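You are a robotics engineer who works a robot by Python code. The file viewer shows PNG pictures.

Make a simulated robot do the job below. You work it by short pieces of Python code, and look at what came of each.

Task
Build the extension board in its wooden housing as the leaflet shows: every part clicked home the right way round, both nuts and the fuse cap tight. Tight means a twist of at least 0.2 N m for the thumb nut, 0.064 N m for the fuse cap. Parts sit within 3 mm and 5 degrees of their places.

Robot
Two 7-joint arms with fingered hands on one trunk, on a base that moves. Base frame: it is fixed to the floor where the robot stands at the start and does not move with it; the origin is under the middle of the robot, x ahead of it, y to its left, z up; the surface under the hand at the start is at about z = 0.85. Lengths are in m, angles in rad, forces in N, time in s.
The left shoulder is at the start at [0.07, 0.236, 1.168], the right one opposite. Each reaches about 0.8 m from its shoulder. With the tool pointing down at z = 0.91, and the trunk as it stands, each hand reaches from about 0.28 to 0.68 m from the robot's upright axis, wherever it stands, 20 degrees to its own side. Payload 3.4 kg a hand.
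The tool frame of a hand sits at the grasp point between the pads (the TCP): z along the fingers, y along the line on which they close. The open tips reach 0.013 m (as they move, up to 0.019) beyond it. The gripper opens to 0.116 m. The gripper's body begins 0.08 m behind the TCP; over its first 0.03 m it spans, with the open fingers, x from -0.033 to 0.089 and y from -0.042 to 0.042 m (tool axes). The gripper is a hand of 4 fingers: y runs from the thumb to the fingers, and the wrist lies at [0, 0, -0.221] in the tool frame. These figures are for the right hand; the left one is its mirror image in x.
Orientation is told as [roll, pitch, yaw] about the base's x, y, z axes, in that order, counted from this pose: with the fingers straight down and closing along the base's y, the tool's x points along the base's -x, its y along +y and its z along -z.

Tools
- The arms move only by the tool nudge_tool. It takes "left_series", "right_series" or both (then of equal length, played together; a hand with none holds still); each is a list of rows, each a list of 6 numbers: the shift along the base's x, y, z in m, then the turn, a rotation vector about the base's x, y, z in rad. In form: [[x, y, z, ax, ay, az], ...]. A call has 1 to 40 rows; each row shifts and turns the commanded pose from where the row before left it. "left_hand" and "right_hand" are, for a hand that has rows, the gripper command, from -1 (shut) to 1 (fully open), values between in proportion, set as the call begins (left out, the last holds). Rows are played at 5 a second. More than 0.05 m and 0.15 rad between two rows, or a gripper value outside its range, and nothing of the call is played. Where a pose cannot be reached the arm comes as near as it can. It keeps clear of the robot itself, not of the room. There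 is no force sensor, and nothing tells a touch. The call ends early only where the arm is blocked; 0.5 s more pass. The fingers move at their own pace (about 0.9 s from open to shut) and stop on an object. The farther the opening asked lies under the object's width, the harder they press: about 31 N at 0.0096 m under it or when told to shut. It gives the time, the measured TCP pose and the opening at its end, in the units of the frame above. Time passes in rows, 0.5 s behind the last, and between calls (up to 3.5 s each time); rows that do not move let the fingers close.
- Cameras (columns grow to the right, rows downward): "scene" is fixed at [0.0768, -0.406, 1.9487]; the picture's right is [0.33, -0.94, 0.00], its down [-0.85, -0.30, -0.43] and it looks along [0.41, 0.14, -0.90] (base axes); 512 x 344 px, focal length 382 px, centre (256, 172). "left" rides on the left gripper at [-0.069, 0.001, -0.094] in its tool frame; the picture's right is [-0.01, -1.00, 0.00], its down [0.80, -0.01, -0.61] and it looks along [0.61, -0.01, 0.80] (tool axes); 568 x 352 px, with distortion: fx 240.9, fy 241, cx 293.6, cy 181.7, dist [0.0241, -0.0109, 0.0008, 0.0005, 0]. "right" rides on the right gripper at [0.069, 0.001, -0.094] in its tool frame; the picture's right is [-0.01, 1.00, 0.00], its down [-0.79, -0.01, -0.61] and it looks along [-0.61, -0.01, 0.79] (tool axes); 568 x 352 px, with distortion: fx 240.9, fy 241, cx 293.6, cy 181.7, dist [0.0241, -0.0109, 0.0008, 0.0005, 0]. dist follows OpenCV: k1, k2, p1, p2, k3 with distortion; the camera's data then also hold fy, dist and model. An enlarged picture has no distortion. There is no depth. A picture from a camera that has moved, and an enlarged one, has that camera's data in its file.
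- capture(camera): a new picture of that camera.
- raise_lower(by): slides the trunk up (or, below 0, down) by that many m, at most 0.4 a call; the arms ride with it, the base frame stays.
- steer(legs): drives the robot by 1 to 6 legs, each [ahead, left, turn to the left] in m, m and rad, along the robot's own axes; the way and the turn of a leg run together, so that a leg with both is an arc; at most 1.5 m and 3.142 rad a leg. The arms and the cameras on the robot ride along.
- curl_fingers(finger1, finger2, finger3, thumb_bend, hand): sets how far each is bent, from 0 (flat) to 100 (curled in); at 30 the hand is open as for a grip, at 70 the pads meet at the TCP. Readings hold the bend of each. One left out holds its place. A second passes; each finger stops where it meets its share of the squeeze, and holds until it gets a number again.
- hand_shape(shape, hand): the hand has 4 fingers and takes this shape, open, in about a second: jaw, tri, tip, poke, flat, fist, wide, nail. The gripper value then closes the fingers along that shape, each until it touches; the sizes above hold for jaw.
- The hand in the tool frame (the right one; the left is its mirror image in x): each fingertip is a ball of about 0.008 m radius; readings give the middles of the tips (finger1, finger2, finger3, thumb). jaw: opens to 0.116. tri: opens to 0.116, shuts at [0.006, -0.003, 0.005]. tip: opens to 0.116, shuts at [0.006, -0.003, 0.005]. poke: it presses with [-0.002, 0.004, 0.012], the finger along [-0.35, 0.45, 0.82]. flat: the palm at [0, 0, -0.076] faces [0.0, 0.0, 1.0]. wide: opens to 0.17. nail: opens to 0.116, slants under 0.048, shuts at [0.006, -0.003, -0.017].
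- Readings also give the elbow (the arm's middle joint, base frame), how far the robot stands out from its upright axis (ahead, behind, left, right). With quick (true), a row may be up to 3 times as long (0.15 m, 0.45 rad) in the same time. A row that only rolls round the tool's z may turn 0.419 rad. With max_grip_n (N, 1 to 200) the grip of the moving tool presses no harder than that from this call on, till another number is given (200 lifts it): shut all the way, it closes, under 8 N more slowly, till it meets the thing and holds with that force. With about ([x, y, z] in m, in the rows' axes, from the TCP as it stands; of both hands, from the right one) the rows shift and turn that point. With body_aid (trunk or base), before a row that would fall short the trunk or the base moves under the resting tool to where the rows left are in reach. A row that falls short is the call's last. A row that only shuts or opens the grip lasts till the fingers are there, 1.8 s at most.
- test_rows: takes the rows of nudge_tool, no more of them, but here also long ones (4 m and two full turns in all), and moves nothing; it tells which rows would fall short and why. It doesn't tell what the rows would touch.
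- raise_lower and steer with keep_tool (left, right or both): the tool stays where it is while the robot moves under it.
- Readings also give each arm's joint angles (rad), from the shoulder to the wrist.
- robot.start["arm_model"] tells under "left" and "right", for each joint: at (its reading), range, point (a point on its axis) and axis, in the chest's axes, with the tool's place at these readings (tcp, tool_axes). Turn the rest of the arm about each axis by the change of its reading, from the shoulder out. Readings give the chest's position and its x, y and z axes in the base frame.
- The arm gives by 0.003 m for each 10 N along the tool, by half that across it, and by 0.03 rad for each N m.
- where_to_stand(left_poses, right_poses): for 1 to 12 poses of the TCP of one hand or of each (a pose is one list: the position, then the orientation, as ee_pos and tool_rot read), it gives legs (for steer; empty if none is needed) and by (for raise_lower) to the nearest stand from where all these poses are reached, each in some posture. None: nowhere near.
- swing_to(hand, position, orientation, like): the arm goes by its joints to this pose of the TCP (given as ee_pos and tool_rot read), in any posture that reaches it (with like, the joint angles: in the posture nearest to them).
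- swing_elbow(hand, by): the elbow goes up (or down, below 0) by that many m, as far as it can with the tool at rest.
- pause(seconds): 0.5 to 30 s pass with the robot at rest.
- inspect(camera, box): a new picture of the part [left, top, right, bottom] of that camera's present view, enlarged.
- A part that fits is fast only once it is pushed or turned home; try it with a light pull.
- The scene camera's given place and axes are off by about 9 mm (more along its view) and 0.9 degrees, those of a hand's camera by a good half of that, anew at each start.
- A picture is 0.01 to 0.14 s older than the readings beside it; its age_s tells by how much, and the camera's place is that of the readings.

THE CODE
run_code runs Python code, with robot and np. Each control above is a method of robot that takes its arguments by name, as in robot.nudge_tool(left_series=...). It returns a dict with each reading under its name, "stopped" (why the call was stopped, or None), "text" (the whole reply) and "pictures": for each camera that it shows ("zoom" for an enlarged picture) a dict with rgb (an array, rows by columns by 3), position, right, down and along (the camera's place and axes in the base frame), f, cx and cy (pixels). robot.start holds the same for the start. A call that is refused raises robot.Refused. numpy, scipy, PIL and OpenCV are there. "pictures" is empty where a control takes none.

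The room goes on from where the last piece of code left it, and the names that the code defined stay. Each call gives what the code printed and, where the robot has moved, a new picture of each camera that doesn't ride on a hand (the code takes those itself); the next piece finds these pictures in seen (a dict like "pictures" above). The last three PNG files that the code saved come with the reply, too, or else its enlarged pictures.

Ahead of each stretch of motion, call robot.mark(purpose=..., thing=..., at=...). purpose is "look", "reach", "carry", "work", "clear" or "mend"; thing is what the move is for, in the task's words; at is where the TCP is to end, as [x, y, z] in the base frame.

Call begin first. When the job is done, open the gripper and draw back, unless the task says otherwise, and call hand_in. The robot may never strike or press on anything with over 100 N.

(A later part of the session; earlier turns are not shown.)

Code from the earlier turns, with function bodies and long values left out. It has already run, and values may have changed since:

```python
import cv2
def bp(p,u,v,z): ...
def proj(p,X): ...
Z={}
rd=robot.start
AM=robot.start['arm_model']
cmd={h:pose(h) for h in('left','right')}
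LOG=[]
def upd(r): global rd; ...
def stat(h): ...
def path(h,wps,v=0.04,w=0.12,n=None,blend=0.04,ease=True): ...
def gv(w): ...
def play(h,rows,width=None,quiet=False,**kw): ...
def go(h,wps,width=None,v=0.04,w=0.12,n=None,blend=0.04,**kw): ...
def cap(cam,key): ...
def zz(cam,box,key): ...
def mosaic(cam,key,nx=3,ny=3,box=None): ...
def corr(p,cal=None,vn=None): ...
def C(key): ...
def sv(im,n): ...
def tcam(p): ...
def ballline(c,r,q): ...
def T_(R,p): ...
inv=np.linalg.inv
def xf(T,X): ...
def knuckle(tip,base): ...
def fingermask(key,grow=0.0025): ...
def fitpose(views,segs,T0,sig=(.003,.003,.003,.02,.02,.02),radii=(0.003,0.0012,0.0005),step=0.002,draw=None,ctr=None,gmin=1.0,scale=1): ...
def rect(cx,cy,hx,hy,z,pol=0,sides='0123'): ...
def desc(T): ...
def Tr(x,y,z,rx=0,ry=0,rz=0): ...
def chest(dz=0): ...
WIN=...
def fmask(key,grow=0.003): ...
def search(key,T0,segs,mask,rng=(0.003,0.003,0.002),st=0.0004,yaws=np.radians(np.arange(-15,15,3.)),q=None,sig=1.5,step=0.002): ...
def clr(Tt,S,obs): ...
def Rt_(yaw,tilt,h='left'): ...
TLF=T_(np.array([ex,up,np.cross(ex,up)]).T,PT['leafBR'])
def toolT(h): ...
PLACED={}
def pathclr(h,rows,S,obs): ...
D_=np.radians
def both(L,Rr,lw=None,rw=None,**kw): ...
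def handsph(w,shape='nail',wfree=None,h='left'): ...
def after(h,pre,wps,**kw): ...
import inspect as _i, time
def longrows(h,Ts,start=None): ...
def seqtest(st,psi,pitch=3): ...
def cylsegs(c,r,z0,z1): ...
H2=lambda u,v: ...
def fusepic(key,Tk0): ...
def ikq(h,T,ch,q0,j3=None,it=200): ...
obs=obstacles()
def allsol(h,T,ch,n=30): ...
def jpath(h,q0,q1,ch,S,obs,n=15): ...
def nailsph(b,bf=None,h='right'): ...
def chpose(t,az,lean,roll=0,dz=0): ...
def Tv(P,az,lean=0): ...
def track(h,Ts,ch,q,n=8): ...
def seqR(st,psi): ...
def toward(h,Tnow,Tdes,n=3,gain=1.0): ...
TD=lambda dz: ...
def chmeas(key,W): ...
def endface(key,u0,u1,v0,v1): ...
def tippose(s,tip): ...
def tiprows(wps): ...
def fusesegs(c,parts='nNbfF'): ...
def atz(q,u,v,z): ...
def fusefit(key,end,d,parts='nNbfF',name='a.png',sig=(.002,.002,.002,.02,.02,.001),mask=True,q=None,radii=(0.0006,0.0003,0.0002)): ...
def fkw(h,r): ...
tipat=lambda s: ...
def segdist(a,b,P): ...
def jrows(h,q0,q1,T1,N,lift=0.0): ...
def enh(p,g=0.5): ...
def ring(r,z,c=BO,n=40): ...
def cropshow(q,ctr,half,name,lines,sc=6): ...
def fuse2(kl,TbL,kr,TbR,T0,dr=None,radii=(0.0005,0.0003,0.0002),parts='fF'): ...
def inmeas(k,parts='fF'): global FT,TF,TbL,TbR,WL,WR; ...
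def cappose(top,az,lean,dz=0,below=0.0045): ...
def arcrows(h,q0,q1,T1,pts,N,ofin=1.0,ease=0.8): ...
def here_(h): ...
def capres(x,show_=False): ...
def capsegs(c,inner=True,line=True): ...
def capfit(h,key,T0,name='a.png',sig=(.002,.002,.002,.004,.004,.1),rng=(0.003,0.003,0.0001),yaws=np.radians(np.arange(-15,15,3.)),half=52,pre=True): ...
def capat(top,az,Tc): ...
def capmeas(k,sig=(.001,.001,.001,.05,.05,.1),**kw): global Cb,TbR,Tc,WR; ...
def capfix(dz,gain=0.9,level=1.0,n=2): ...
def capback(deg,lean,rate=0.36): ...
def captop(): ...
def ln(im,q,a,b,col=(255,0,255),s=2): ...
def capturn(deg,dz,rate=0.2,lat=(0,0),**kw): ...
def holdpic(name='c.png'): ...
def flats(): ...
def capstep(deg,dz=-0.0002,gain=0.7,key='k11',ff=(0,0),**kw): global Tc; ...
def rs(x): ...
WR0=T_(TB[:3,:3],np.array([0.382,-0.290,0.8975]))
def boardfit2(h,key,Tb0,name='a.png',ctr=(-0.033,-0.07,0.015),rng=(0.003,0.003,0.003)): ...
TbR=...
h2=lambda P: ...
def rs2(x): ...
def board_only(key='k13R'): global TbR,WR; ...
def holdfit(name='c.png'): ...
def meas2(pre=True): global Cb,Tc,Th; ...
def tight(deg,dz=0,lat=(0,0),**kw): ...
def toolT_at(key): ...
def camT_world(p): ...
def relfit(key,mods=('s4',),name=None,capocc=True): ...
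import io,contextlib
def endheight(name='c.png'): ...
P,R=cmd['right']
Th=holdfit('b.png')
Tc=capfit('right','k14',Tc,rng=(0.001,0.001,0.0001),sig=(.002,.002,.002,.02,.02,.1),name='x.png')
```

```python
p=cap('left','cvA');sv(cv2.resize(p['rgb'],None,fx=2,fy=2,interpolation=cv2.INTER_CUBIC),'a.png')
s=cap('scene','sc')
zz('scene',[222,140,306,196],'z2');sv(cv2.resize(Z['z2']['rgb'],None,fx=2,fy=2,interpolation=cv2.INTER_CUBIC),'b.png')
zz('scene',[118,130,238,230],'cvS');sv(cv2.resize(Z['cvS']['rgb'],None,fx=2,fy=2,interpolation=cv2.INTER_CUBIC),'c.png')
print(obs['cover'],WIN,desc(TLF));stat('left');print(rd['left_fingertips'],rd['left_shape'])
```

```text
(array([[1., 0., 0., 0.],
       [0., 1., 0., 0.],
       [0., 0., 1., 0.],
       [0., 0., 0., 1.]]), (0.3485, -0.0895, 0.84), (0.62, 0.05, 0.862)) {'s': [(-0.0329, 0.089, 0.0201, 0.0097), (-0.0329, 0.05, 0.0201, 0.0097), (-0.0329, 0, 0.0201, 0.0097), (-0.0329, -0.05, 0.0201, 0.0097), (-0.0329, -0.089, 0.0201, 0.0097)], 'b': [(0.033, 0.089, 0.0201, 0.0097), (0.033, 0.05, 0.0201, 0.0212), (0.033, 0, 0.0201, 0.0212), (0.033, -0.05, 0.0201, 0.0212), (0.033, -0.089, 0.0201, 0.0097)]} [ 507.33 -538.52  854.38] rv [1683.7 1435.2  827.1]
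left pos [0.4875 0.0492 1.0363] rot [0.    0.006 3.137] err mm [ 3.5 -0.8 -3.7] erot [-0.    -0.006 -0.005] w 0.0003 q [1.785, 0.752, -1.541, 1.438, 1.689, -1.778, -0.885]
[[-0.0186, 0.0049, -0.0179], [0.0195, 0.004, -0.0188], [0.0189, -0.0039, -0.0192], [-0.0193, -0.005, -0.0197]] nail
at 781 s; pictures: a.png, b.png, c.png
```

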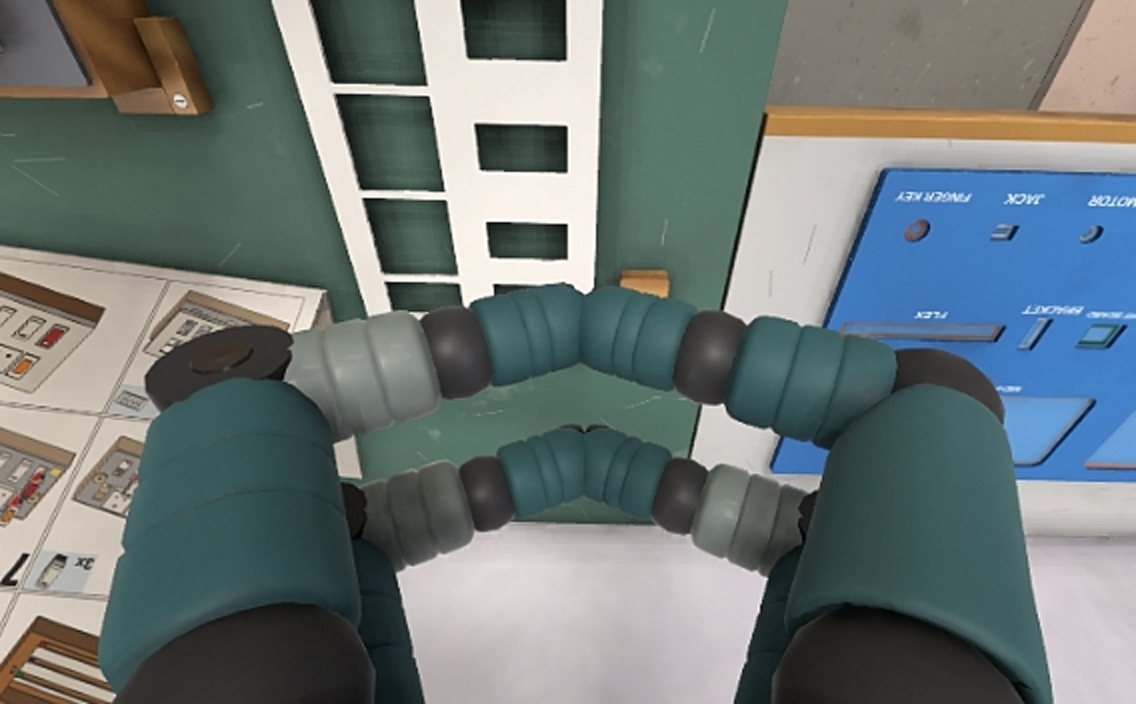

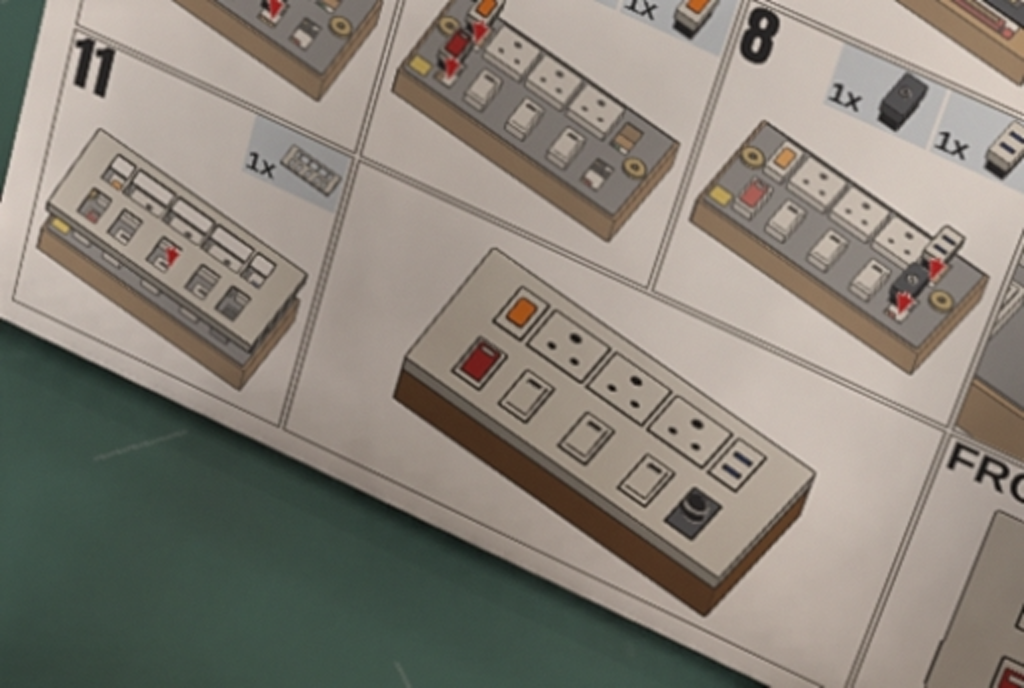

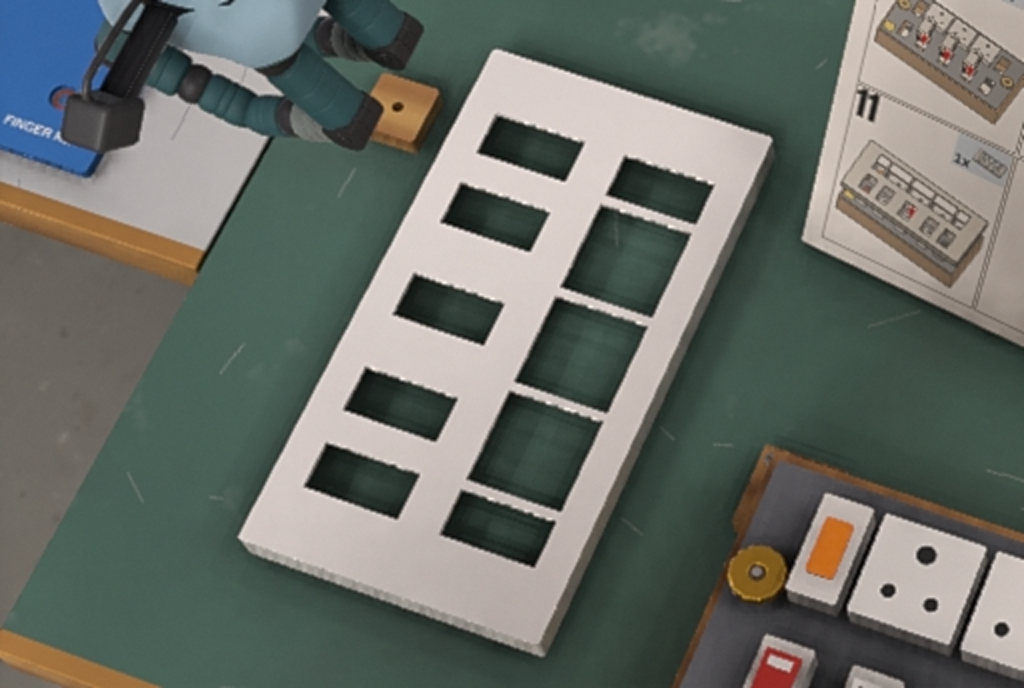

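```python
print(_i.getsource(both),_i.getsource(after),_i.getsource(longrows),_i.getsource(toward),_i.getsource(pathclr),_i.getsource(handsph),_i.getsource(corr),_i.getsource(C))
for r in LOG:
    for h_ in('left','right'):
        if r.get(h_+'_shape')=='wide': print(r['time'],h_,r[h_+'_width'],r[h_+'_fingertips'],r[h_+'_bend'],np.round(r[h_+'_ee_pos'],4))
mosaic('left','cvA',3,2,[110,0,350,160]);sv(Z['cvA']['rgb'],'a.png')
```

```text
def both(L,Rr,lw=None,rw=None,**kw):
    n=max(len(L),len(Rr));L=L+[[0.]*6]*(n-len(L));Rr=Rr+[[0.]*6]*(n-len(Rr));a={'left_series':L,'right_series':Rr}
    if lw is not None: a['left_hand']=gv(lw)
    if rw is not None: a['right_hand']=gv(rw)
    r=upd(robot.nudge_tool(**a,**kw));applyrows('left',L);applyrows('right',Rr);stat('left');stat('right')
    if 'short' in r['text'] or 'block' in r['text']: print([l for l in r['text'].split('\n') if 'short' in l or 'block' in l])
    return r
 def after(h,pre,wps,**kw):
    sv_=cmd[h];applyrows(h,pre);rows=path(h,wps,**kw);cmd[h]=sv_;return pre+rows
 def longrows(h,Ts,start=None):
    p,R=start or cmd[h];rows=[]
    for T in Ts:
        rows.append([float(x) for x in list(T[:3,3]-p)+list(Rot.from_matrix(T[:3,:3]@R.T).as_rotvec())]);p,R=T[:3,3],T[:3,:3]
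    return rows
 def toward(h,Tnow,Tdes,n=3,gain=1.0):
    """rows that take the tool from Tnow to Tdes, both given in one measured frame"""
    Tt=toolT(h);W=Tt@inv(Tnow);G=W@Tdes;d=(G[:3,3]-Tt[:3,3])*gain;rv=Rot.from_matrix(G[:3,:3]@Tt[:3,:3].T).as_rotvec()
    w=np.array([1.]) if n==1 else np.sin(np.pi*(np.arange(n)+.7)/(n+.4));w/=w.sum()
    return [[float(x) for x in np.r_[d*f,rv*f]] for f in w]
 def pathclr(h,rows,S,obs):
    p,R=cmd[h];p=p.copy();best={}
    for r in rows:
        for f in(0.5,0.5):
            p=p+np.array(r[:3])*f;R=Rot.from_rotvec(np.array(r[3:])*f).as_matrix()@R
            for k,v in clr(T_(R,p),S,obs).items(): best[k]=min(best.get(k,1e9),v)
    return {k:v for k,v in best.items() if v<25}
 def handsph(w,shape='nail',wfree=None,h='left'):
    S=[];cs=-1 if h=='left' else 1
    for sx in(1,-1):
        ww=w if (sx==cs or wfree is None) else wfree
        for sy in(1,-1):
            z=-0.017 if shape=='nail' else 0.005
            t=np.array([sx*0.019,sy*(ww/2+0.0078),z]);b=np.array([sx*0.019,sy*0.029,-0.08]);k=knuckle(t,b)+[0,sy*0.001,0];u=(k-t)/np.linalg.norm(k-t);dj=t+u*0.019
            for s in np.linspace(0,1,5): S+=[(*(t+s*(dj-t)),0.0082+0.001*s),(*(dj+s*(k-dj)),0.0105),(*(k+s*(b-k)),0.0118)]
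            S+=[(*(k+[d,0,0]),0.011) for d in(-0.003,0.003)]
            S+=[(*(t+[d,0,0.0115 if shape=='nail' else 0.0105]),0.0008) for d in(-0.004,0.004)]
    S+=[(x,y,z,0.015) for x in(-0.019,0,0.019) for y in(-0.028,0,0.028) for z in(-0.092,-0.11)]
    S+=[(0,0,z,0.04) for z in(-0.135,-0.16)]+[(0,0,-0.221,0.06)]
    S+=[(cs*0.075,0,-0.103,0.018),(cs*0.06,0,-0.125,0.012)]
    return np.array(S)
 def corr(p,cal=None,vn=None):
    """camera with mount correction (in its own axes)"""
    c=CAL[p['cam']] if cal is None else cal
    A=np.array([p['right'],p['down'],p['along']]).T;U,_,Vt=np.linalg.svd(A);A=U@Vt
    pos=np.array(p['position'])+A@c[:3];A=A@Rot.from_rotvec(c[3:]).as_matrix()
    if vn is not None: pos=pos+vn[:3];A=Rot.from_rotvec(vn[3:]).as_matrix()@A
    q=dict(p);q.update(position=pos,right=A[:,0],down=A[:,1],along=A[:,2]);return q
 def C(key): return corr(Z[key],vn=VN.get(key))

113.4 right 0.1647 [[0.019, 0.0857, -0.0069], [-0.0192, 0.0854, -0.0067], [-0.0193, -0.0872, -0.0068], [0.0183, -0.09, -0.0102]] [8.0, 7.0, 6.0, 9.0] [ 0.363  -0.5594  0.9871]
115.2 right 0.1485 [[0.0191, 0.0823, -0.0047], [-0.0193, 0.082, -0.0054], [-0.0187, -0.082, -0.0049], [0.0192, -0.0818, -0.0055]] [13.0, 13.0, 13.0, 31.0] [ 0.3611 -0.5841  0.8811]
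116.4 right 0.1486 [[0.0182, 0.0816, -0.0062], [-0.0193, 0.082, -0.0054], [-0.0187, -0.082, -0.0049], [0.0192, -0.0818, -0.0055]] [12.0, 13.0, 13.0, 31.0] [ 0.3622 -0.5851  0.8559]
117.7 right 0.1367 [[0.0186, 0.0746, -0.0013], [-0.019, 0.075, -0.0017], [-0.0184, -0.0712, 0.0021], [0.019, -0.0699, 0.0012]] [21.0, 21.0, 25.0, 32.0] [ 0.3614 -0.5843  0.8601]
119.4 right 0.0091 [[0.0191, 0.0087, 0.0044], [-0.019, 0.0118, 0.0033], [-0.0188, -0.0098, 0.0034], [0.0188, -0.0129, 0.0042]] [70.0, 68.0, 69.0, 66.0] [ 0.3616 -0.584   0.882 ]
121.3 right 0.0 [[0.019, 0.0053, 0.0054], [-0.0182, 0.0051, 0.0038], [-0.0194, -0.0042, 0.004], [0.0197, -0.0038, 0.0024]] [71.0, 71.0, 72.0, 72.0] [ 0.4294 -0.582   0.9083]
at 781 s; pictures: a.png
```

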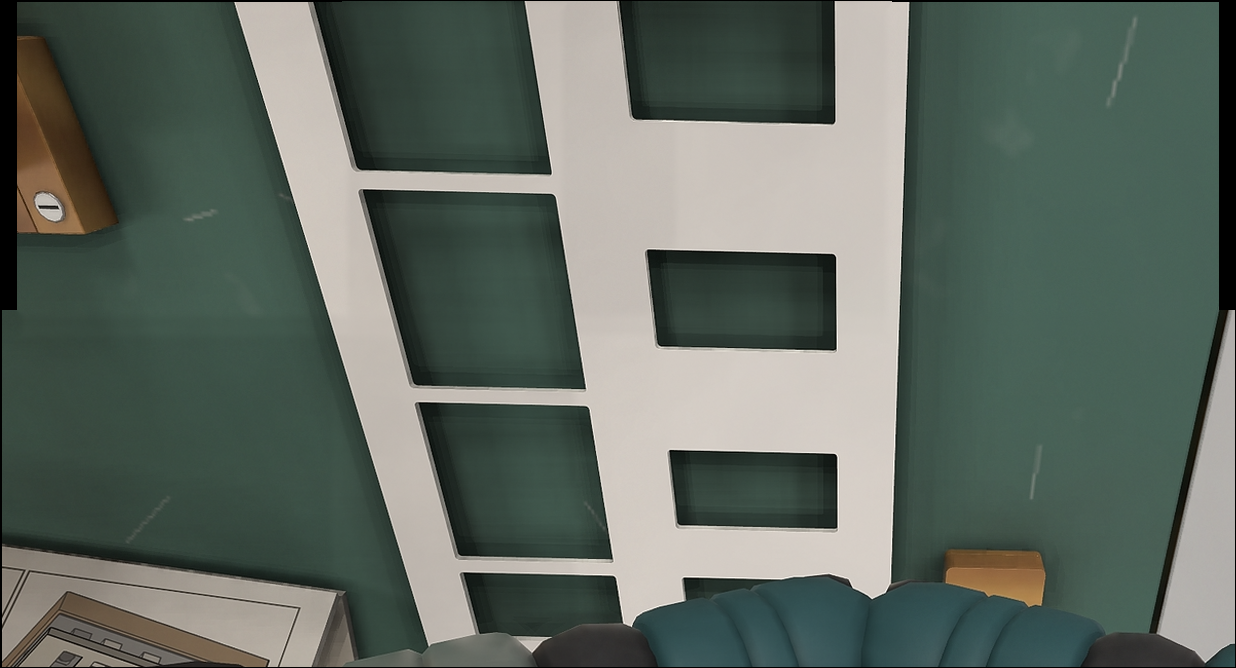

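```python
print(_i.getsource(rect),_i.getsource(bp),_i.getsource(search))
q=C('cvA')
for nm,P in dict(big0=[(360,189),(556,195),(586,388),(412,384)],sm0=[(646,250),(836,254),(836,350),(657,346)],big1=[(416,402),(590,407),(612,558),(457,554)],sm1=[(668,450),(837,454),(837,528),(677,524)],edge=[(235,3),(427,644),(909,3),(891,580)]).items():
    print(nm,np.round(np.array([bp(q,p[0],p[1],0.8625) for p in P])[:,:2]*1000,1).tolist())
```

```text
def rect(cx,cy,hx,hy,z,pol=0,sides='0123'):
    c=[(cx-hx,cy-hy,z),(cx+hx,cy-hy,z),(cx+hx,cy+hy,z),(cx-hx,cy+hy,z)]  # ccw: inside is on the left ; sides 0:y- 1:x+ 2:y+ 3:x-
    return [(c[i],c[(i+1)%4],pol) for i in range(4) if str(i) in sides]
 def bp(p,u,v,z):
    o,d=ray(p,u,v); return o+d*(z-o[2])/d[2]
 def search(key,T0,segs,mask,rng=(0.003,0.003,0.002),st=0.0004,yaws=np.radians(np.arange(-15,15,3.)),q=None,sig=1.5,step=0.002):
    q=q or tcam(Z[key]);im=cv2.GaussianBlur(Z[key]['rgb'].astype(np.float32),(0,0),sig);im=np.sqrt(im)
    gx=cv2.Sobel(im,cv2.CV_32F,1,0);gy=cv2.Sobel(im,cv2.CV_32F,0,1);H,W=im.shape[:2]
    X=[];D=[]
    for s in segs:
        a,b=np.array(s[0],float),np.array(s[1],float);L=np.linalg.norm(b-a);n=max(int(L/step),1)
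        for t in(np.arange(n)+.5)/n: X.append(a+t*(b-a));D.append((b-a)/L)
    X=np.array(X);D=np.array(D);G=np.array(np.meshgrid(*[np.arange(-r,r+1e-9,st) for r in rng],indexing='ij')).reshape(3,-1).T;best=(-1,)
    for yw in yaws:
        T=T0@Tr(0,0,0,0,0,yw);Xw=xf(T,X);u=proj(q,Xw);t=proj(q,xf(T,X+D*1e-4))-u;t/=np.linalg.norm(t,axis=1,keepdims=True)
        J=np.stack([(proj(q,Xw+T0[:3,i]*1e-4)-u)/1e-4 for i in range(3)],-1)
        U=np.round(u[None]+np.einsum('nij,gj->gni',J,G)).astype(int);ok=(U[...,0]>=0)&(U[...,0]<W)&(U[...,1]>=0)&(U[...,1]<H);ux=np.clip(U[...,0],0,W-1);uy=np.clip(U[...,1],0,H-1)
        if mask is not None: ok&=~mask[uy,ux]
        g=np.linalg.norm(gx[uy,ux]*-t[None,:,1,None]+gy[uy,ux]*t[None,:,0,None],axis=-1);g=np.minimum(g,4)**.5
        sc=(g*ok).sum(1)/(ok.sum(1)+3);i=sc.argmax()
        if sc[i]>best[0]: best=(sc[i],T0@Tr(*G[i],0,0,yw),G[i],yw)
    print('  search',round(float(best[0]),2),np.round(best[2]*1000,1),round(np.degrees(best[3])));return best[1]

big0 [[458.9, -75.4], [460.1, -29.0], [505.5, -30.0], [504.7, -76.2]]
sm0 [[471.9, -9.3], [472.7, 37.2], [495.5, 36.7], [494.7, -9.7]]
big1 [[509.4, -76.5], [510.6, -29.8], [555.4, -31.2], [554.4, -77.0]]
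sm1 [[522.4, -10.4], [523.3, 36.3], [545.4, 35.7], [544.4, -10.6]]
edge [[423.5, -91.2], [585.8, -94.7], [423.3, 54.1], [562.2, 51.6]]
at 781 s; pictures: none, as the robot has not moved
```

```python
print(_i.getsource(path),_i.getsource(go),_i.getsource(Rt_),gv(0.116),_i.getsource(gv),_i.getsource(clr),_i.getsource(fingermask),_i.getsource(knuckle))
CV=dict(hx=0.0725,hy=0.1325,H=0.0145,t=0.002,wx=0.0230,ws=0.0115,wb=0.0230)
def covsegs(c,walls=True,far=True):
    s=[];hx,hy=CV['hx'],CV['hy']
    sd=('0' if c[1]>-hy else '')+('1' if c[0]<hx else '')+('2' if c[1]<hy else '')+('3' if c[0]>-hx else '');s+=rect(0,0,hx,hy,0,1,sd)
    if walls: s+=rect(0,0,hx,hy,-CV['H'],1,''.join(k for k in'0123' if k not in sd))
    for k in'sb':
        for (cx,cy,_,h_) in WIN[k]:
            cx=0.033*np.sign(cx);wx=CV['wx'];wy=CV['wb'] if h_>0.02 else CV['ws']
            sd=('0' if c[1]<cy-wy else '')+('1' if c[0]>cx+wx else '')+('2' if c[1]>cy+wy else '')+('3' if c[0]<cx-wx else '')
            s+=rect(cx,cy,wx,wy,0,-1,sd)
            if far: s+=rect(cx,cy,wx,wy,-CV['t'],-1,''.join(k for k in'0123' if k not in sd))
    return s
TCV=Tr(0.483,-0.0195,0.8625,0,0,-np.pi/2-0.021)
q=C('cvA');m=fmask('cvA');dr={}
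TCV=fitpose([('cvA',q,m)],covsegs(xf(inv(TCV),q['position'])),TCV,radii=(0.002,0.001,0.0005),draw=dr);sv(dr['cvA'],'a.png');print(desc(TCV))
```

```text
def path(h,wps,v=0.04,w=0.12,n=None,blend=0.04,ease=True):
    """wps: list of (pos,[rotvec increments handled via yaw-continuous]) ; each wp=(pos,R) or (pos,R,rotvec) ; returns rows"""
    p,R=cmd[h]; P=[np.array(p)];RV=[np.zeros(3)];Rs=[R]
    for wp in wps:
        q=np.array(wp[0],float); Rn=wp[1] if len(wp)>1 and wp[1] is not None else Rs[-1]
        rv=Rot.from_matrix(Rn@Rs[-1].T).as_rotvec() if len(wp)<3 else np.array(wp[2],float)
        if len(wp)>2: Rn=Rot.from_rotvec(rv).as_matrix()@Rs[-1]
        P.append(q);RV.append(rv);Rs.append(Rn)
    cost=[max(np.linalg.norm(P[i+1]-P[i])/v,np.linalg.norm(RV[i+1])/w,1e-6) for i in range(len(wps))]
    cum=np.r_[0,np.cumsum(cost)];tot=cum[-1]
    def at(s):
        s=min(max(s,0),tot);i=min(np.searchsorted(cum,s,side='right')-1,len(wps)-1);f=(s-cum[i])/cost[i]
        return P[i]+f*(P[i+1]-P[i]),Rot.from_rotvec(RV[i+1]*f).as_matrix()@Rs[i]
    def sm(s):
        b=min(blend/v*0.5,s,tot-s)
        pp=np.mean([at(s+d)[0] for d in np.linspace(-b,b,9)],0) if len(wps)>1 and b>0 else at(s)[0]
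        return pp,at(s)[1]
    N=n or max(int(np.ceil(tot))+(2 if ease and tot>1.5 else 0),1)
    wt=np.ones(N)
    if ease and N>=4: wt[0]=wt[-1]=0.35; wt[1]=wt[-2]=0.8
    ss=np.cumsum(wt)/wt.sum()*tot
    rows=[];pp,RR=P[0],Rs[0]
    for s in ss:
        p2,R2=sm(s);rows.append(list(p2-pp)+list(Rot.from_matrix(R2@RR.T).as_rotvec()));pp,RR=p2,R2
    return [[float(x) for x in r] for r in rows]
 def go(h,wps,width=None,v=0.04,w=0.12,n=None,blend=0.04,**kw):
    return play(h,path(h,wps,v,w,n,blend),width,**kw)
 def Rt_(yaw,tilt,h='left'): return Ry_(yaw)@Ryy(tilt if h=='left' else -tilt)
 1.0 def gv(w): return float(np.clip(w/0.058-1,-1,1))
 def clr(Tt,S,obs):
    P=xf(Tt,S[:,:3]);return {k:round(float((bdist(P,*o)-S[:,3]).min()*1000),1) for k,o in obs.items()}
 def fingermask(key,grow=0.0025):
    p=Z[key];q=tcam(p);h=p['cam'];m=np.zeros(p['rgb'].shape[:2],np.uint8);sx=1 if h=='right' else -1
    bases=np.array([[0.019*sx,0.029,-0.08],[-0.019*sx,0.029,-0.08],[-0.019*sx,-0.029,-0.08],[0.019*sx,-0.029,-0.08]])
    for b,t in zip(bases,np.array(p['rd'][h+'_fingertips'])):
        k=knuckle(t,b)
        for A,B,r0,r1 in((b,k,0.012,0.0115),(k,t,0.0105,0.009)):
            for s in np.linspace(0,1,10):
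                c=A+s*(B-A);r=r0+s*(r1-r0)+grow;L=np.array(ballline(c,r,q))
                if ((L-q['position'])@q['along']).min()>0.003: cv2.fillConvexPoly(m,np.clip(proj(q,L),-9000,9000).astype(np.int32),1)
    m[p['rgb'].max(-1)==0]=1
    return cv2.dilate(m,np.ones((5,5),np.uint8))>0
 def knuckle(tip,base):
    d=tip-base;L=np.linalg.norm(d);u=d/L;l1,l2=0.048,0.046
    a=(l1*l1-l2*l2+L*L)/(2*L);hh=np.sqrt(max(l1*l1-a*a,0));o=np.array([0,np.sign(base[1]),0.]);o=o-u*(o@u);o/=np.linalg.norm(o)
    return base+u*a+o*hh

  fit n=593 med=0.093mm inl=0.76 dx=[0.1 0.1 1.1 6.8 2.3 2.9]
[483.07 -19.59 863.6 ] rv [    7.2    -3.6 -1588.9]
at 781 s; pictures: a.png
```

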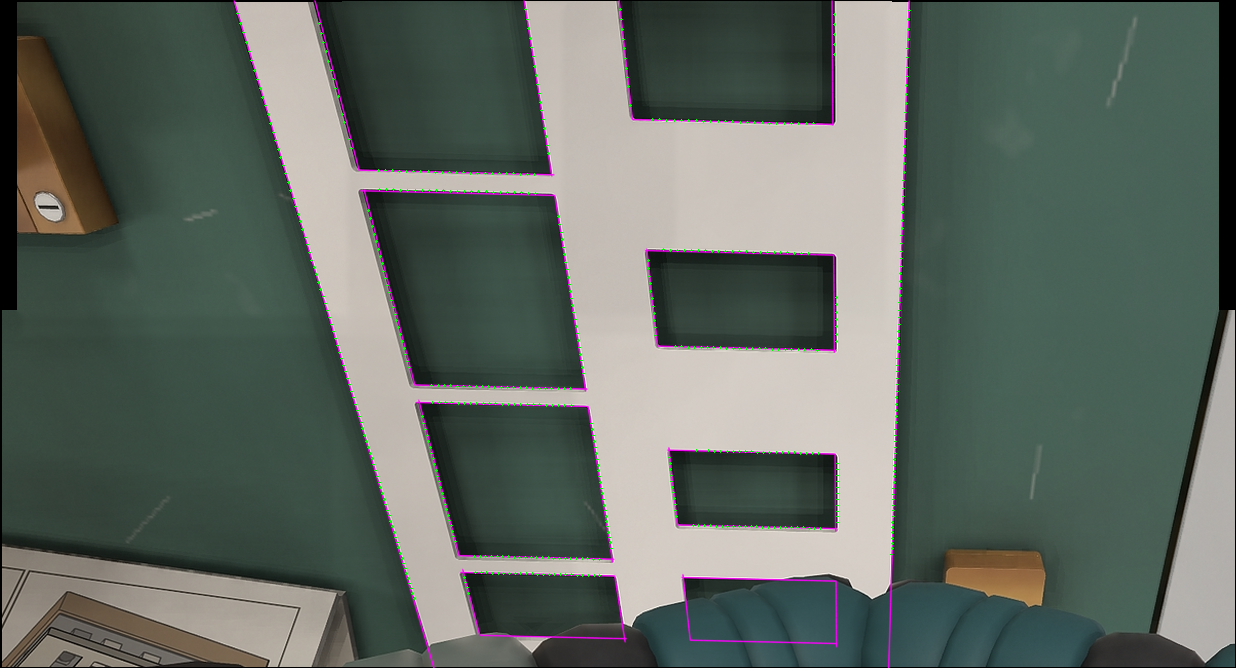

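```python
RL0=Rt_(np.pi-0.018,0,'left');RL1=Rt_(1.5*np.pi-0.019,0,'left');print(np.round(cmd['left'][1],3),np.round(RL0,3))
Ts=[T_(RL0,[0.483,-0.0195,0.92]),T_(RL0,[0.483,-0.0195,0.856]),T_(RL0,[0.475,-0.03,0.96]),T_(RL1,[0.382,-0.290,0.96]),T_(RL1,[0.382,-0.290,0.905])]
RR1=Rt_(np.pi/2,0,'right');P,R=cmd['right']
rowsR=path('right',[(P+[0,-0.003,0.03],R),(np.array([0.383,-0.53,0.985]),RR1)],v=0.045,w=0.2,blend=0.03)
print(len(rowsR),sorted(pathclr('right',rowsR,handsph(0.116,'jaw',h='right'),obs).items(),key=lambda x:x[1])[:4])
TsR=[T_(RR1,[0.383,-0.53,0.985])]*5
r=robot.test_rows(left_series=longrows('left',Ts),right_series=longrows('right',TsR));print(r['text'])
ch=chest(); q0=np.array(rd['left_joint angles'])
print({k:(desc(v[0]),v[1:]) for k,v in obs.items() if 'leaf' in k})
```

```text
[[ 1.  0.  0.]
 [ 0. -1.  0.]
 [ 0. -0. -1.]] [[ 1.    -0.018  0.   ]
 [-0.018 -1.     0.   ]
 [ 0.     0.    -1.   ]]
11 [('s2_top', 12.6), ('s2', 13.3), ('s3_top', 13.8), ('s3', 14.3)]
every row is in reach
left fingertips at the last pose, as now bent (base frame): [[0.39, -0.311, 0.92], [0.39, -0.273, 0.921], [0.382, -0.273, 0.921], [0.38, -0.311, 0.921]]
right fingertips at the last pose, as now bent (base frame): [[0.362, -0.55, 1.002], [0.362, -0.512, 1.001], [0.407, -0.512, 1.001], [0.408, -0.55, 1.003]]
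{'leaf': ('[ 507.33 -538.52  854.38] rv [1683.7 1435.2  827.1]', ((-0.002, -0.005, -0.004), (0.422, np.float64(0.30340207413625564), 0.004)))}
at 781 s; pictures: scene
```

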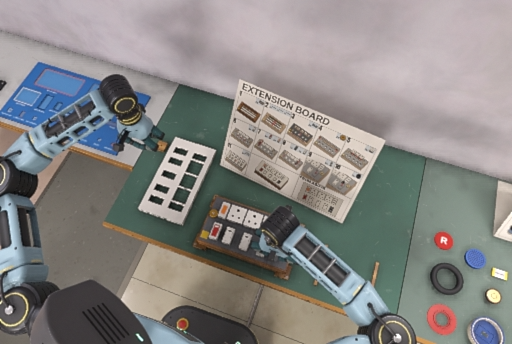

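```python
q=q0.copy();print(np.round(np.array(AM['left']['range']).T,2))
for T in Ts:
    q,e,pts=ikq('left',T,ch,q);print(np.round(q,2),round(e,4),np.round(pts[3],3))
robot.mark(purpose='reach',thing='white cover',at=[0.483,-0.0195,0.90])
upd(robot.hand_shape(shape='wide',hand='left'));print(rd['left_fingertips'],rd['left_width'],rd['left_bend'])
rowsL=path('left',[(np.array([0.481,-0.0190,0.905]),RL0)],n=len(rowsR))
both(rowsL,rowsR,lw=0.116,rw=0.116,quick=True);print(rd['left_fingertips'],rd['left_width'],rd['right_fingertips'])
p=cap('left','cvB');sv(cv2.resize(p['rgb'],None,fx=2,fy=2,interpolation=cv2.INTER_CUBIC),'a.png')
p=cap('right','tmp');sv(cv2.resize(p['rgb'],None,fx=2,fy=2,interpolation=cv2.INTER_CUBIC),'b.png')
```

```text
[[-1.15 -0.4  -2.57  0.03 -2.86 -2.01 -3.  ]
 [ 2.97  2.57  2.57  2.51  2.86  2.01  3.  ]]
[ 1.6   0.64 -1.63  1.49  1.59 -1.55 -0.74] 0.0 [0.261 0.189 1.148]
[ 1.49  0.62 -1.68  1.47  1.52 -1.43 -0.74] 0.0 [0.262 0.186 1.122]
[ 1.66  0.63 -1.6   1.52  1.64 -1.62 -0.7 ] 0.0 [0.262 0.187 1.164]
[ 1.68 -0.07 -1.61  1.31  1.7  -1.58  1.35] 0.0 [0.294 0.002 1.177]
[ 1.6  -0.07 -1.69  1.32  1.63 -1.48  1.36] 0.0 [0.296 0.001 1.151]
[[-0.0184, 0.0902, -0.0102], [0.0192, 0.0874, -0.0075], [0.0191, -0.0896, -0.0094], [-0.0188, -0.0902, -0.0091]] 0.1687 [2.0, 7.0, 2.0, 0.0]
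left pos [ 0.4854 -0.0219  0.902 ] rot [-0.002 -0.001  3.122] err mm [ 4.4 -2.9 -3. ] erot [ 0.002  0.001 -0.002] w 0.1698 q [1.538, 0.635, -1.602, 1.487, 1.543, -1.538, -0.744]
right pos [ 0.3848 -0.5302  0.9838] rot [-0.002  0.004  1.576] err mm [ 1.8 -0.2 -1.2] erot [-0.004 -0.002  0.005] w 0.1151 q [1.367, 1.318, -1.192, 1.951, -1.539, 1.752, 0.628]
[[-0.0188, 0.0926, -0.0122], [0.0185, 0.0941, -0.0139], [0.0186, -0.094, -0.0121], [-0.0195, -0.0939, -0.0132]] 0.1698 [[0.0188, 0.0662, 0.0046], [-0.0193, 0.0668, 0.0045], [-0.0184, -0.0649, 0.0054], [0.0191, -0.0651, 0.0052]]
at 785 s; pictures: scene, a.png, b.png
```

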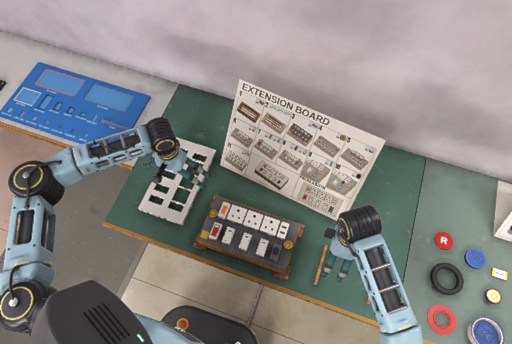

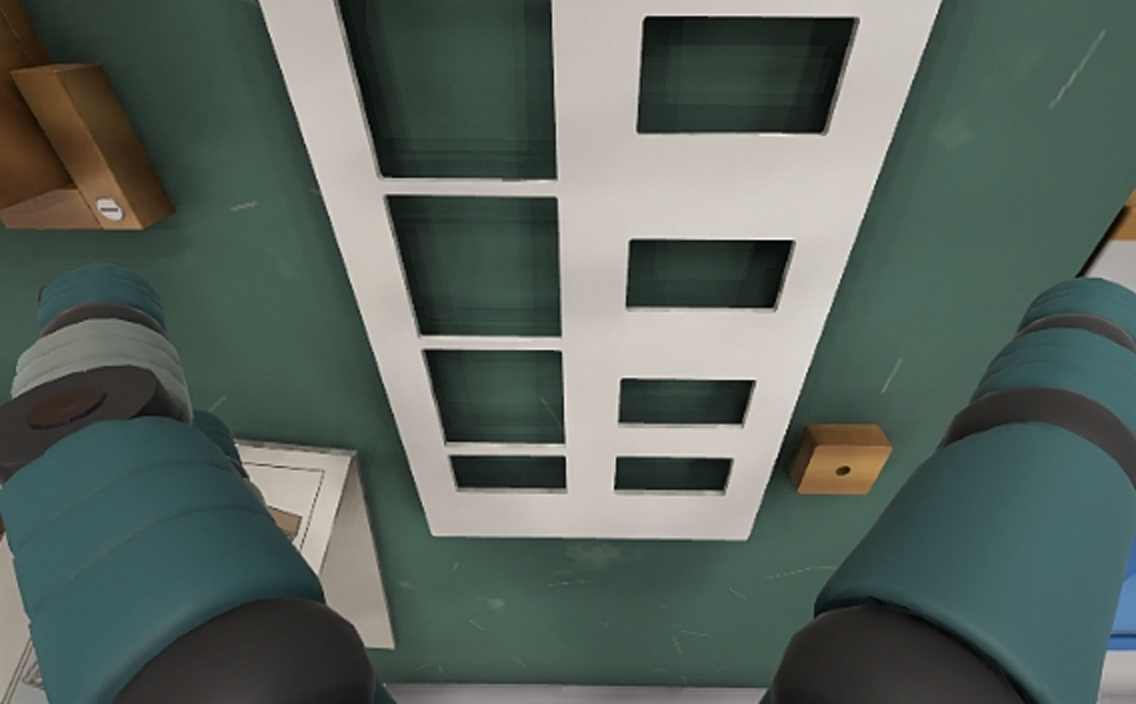

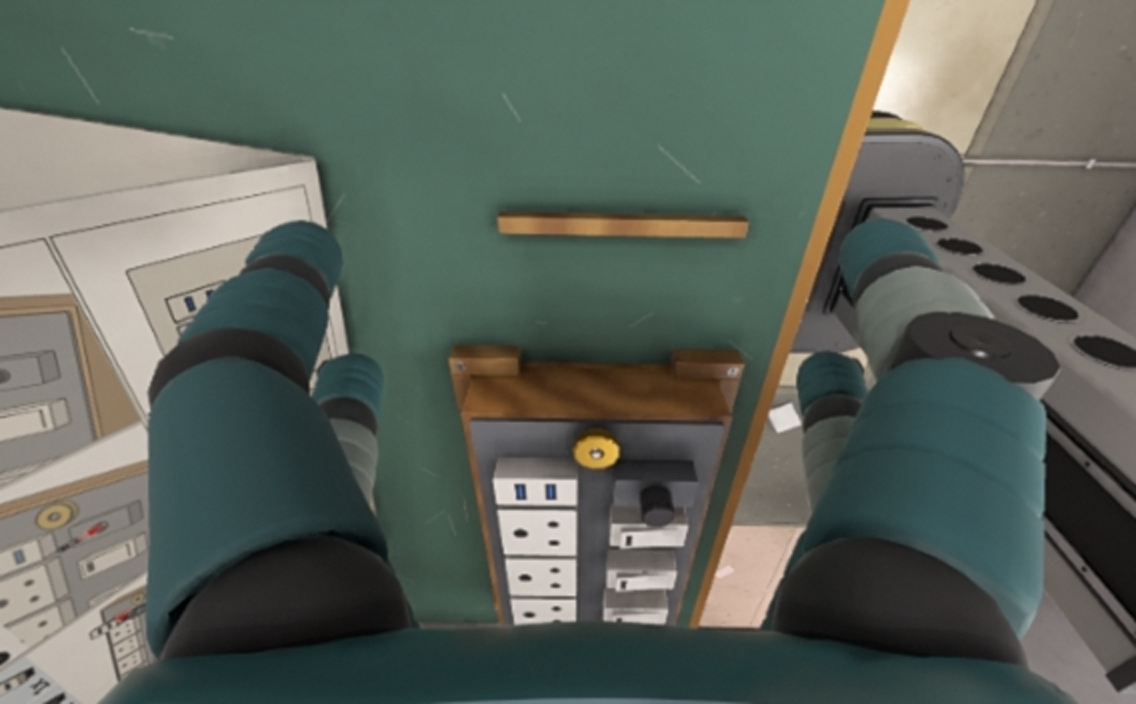

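```python
mosaic('right','ovR',2,3,[222,168,378,316])
hold=PLACED.pop('s4')
try: TbR=boardfit2('right','ovR',inv(toolT('right'))@WR0,name='a.png',ctr=(0,-0.05,0.01),rng=(0.004,0.004,0.003))
finally: PLACED['s4']=hold
print(desc(toolT('right')@TbR))
f=io.StringIO()
with contextlib.redirect_stdout(f):
    try: relfit('ovR',('s4','s3','s2','s1','b4','b3','b2','b1'),'b.png')
    except Exception as e: print('ovR ERR',e)
print('\n'.join(l for l in f.getvalue().split('\n') if l.startswith('ovR')))
def covfit(key,T0,name='c.png',box=[120,0,480,280],sig=(.003,.003,.003,.02,.02,.02),radii=(0.003,0.0012,0.0005,0.0003),far=True,shoot=True,h='left'):
    if shoot: mosaic(h,key,3,3,box)
    q=tcam(Z[key]);m=fmask(key);dr={}
    T=fitpose([(key,q,m)],covsegs(xf(inv(T0),q['position']),far=far),T0,sig=sig,radii=radii,draw=dr);sv(dr[key],name);print('  cover in tool',np.round(T[:3,3]*1000,2),'axes y',np.round(T[:3,1],4),'z',np.round(T[:3,2],4));return T
Tcv=covfit('cvB',inv(toolT('left'))@TCV);print(desc(toolT('left')@Tcv))
```

```text
search 1.9 [1.2 0.8 0.6] 0
  fit n=919 med=0.058mm inl=0.85 dx=[-0.3  0.1 -0.  -0.4 -6.   1. ]
[ 382.95 -289.15  898.07] rv [ -0.5  -6.  -19.8]
ovR s4 [-0.04 -0.23  0.14] rv [-3.1  2.8  3.4] height if centred -0.03
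ovR s3 [-0.06  0.18 -0.06] rv [1.6 5.  4.5] height if centred 0.06
ovR s2 [-0.08  0.19 -0.05] rv [3.9 3.4 1.8] height if centred 0.06
ovR s1 [-0.08  0.32 -0.04] rv [13.6  5.6  9.1] height if centred 0.12
ovR b4 [ 0.   -0.15  0.12] rv [ 1.  -3.2 -3.1] height if centred 0.00
ovR ERR 'occ'
  fit n=805 med=0.060mm inl=0.81 dx=[ 0.   0.5  1.2 -5.9 -1.8 -1.3]
  cover in tool [-2.89 -2.4  37.11] axes y [ 1.      0.0006 -0.0036] z [-0.0036 -0.0005 -1.    ]
[483.57 -19.61 864.81] rv [    1.2    -0.3 -1590.1]
at 785 s; pictures: a.png, c.png
```

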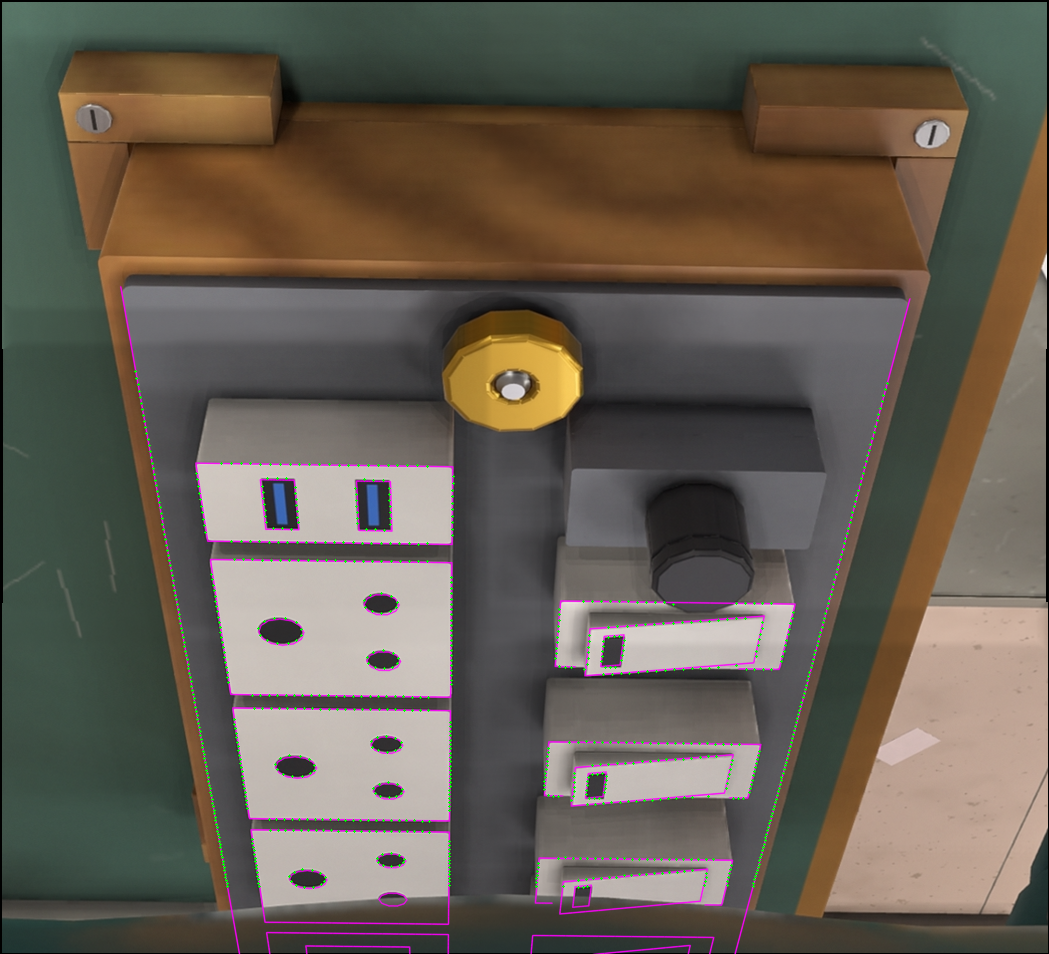

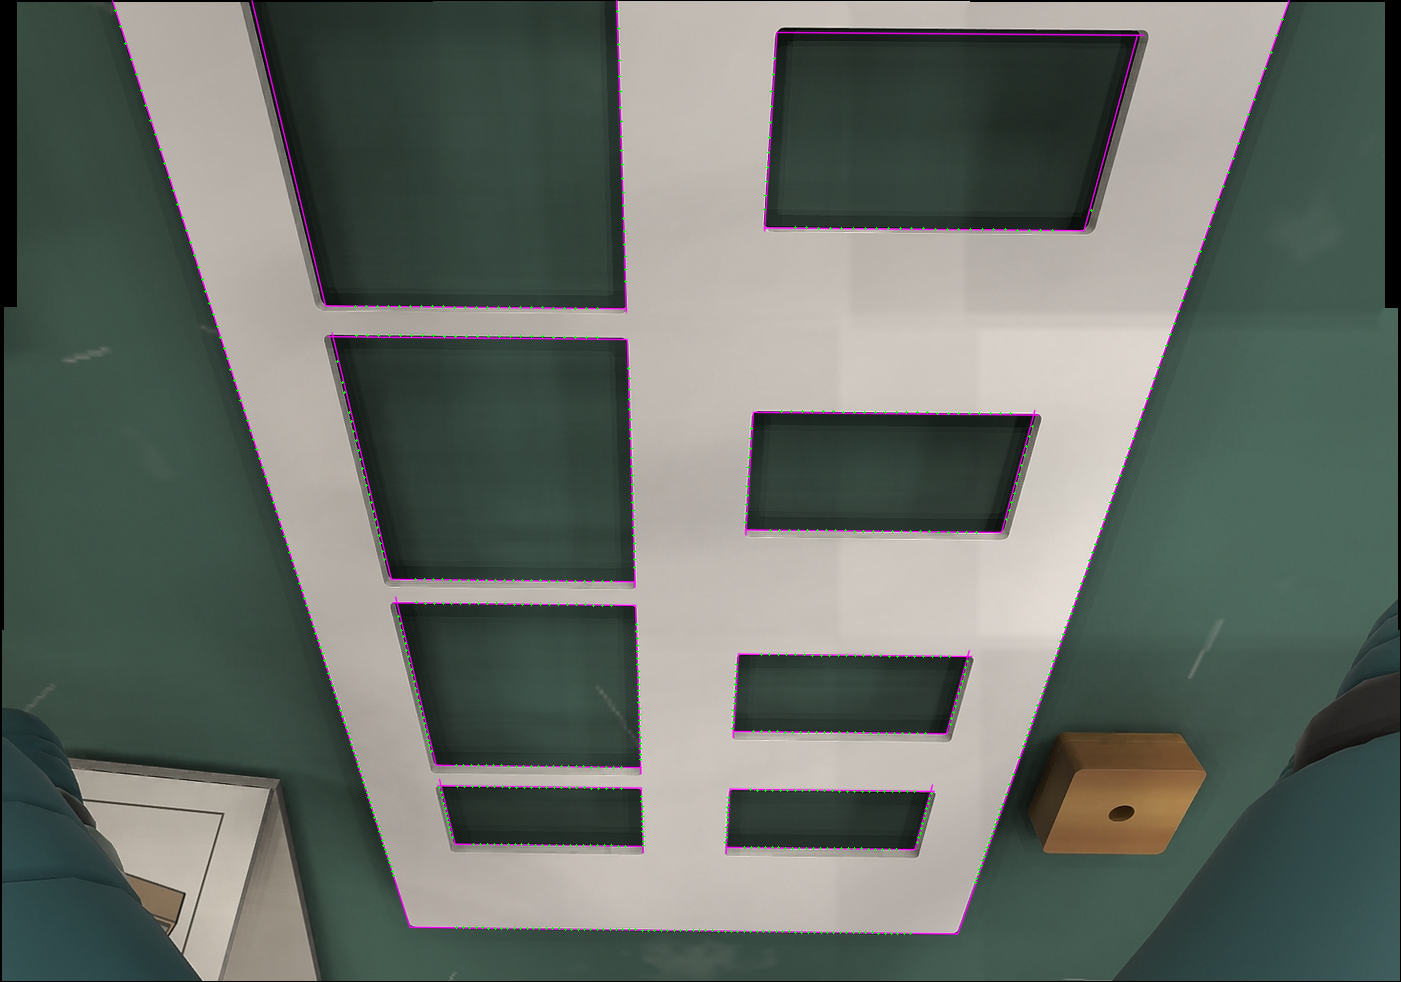

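```python
zz('left',[440,120,568,270],'z1');zz('left',[0,120,128,270],'z2')
def gridimg(key,xp=-0.019):
    q=tcam(Z[key]);im=cv2.resize(enh(Z[key],0.7)['rgb'],None,fx=2,fy=2,interpolation=cv2.INTER_CUBIC);return im,q
tips=np.array(rd['left_fingertips']);print(tips)
for key,nm in(('z1','a.png'),('z2','b.png')):
    im,q=gridimg(key);print(im.shape)
    for t in tips:
        if t[0]>0: continue
        b=np.array([t[0],np.sign(t[1])*0.029,-0.08]);k=knuckle(t,b) if np.linalg.norm(t-b)<0.094 else b+(t-b)*0.048/0.094
        for c,r in((t,0.008),(k,0.0105),(t+(k-t)/np.linalg.norm(k-t)*0.019,0.009)):
            L=proj(q,np.array(ballline(c,r,q)));cv2.polylines(im,[np.round((L+.5)*2-.5).astype(np.int32)],True,(255,0,255),1,cv2.LINE_AA)
    sv(im,nm)
s=cap('scene','sc');zz('scene',[150,125,220,200],'z3');sv(cv2.resize(Z['z3']['rgb'],None,fx=2,fy=2,interpolation=cv2.INTER_CUBIC),'c.png')
```

```text
[[-0.0188  0.0926 -0.0122]
 [ 0.0185  0.0941 -0.0139]
 [ 0.0186 -0.094  -0.0121]
 [-0.0195 -0.0939 -0.0132]]
(702, 1136, 3)
(702, 1136, 3)
at 785 s; pictures: a.png, b.png, c.png
```

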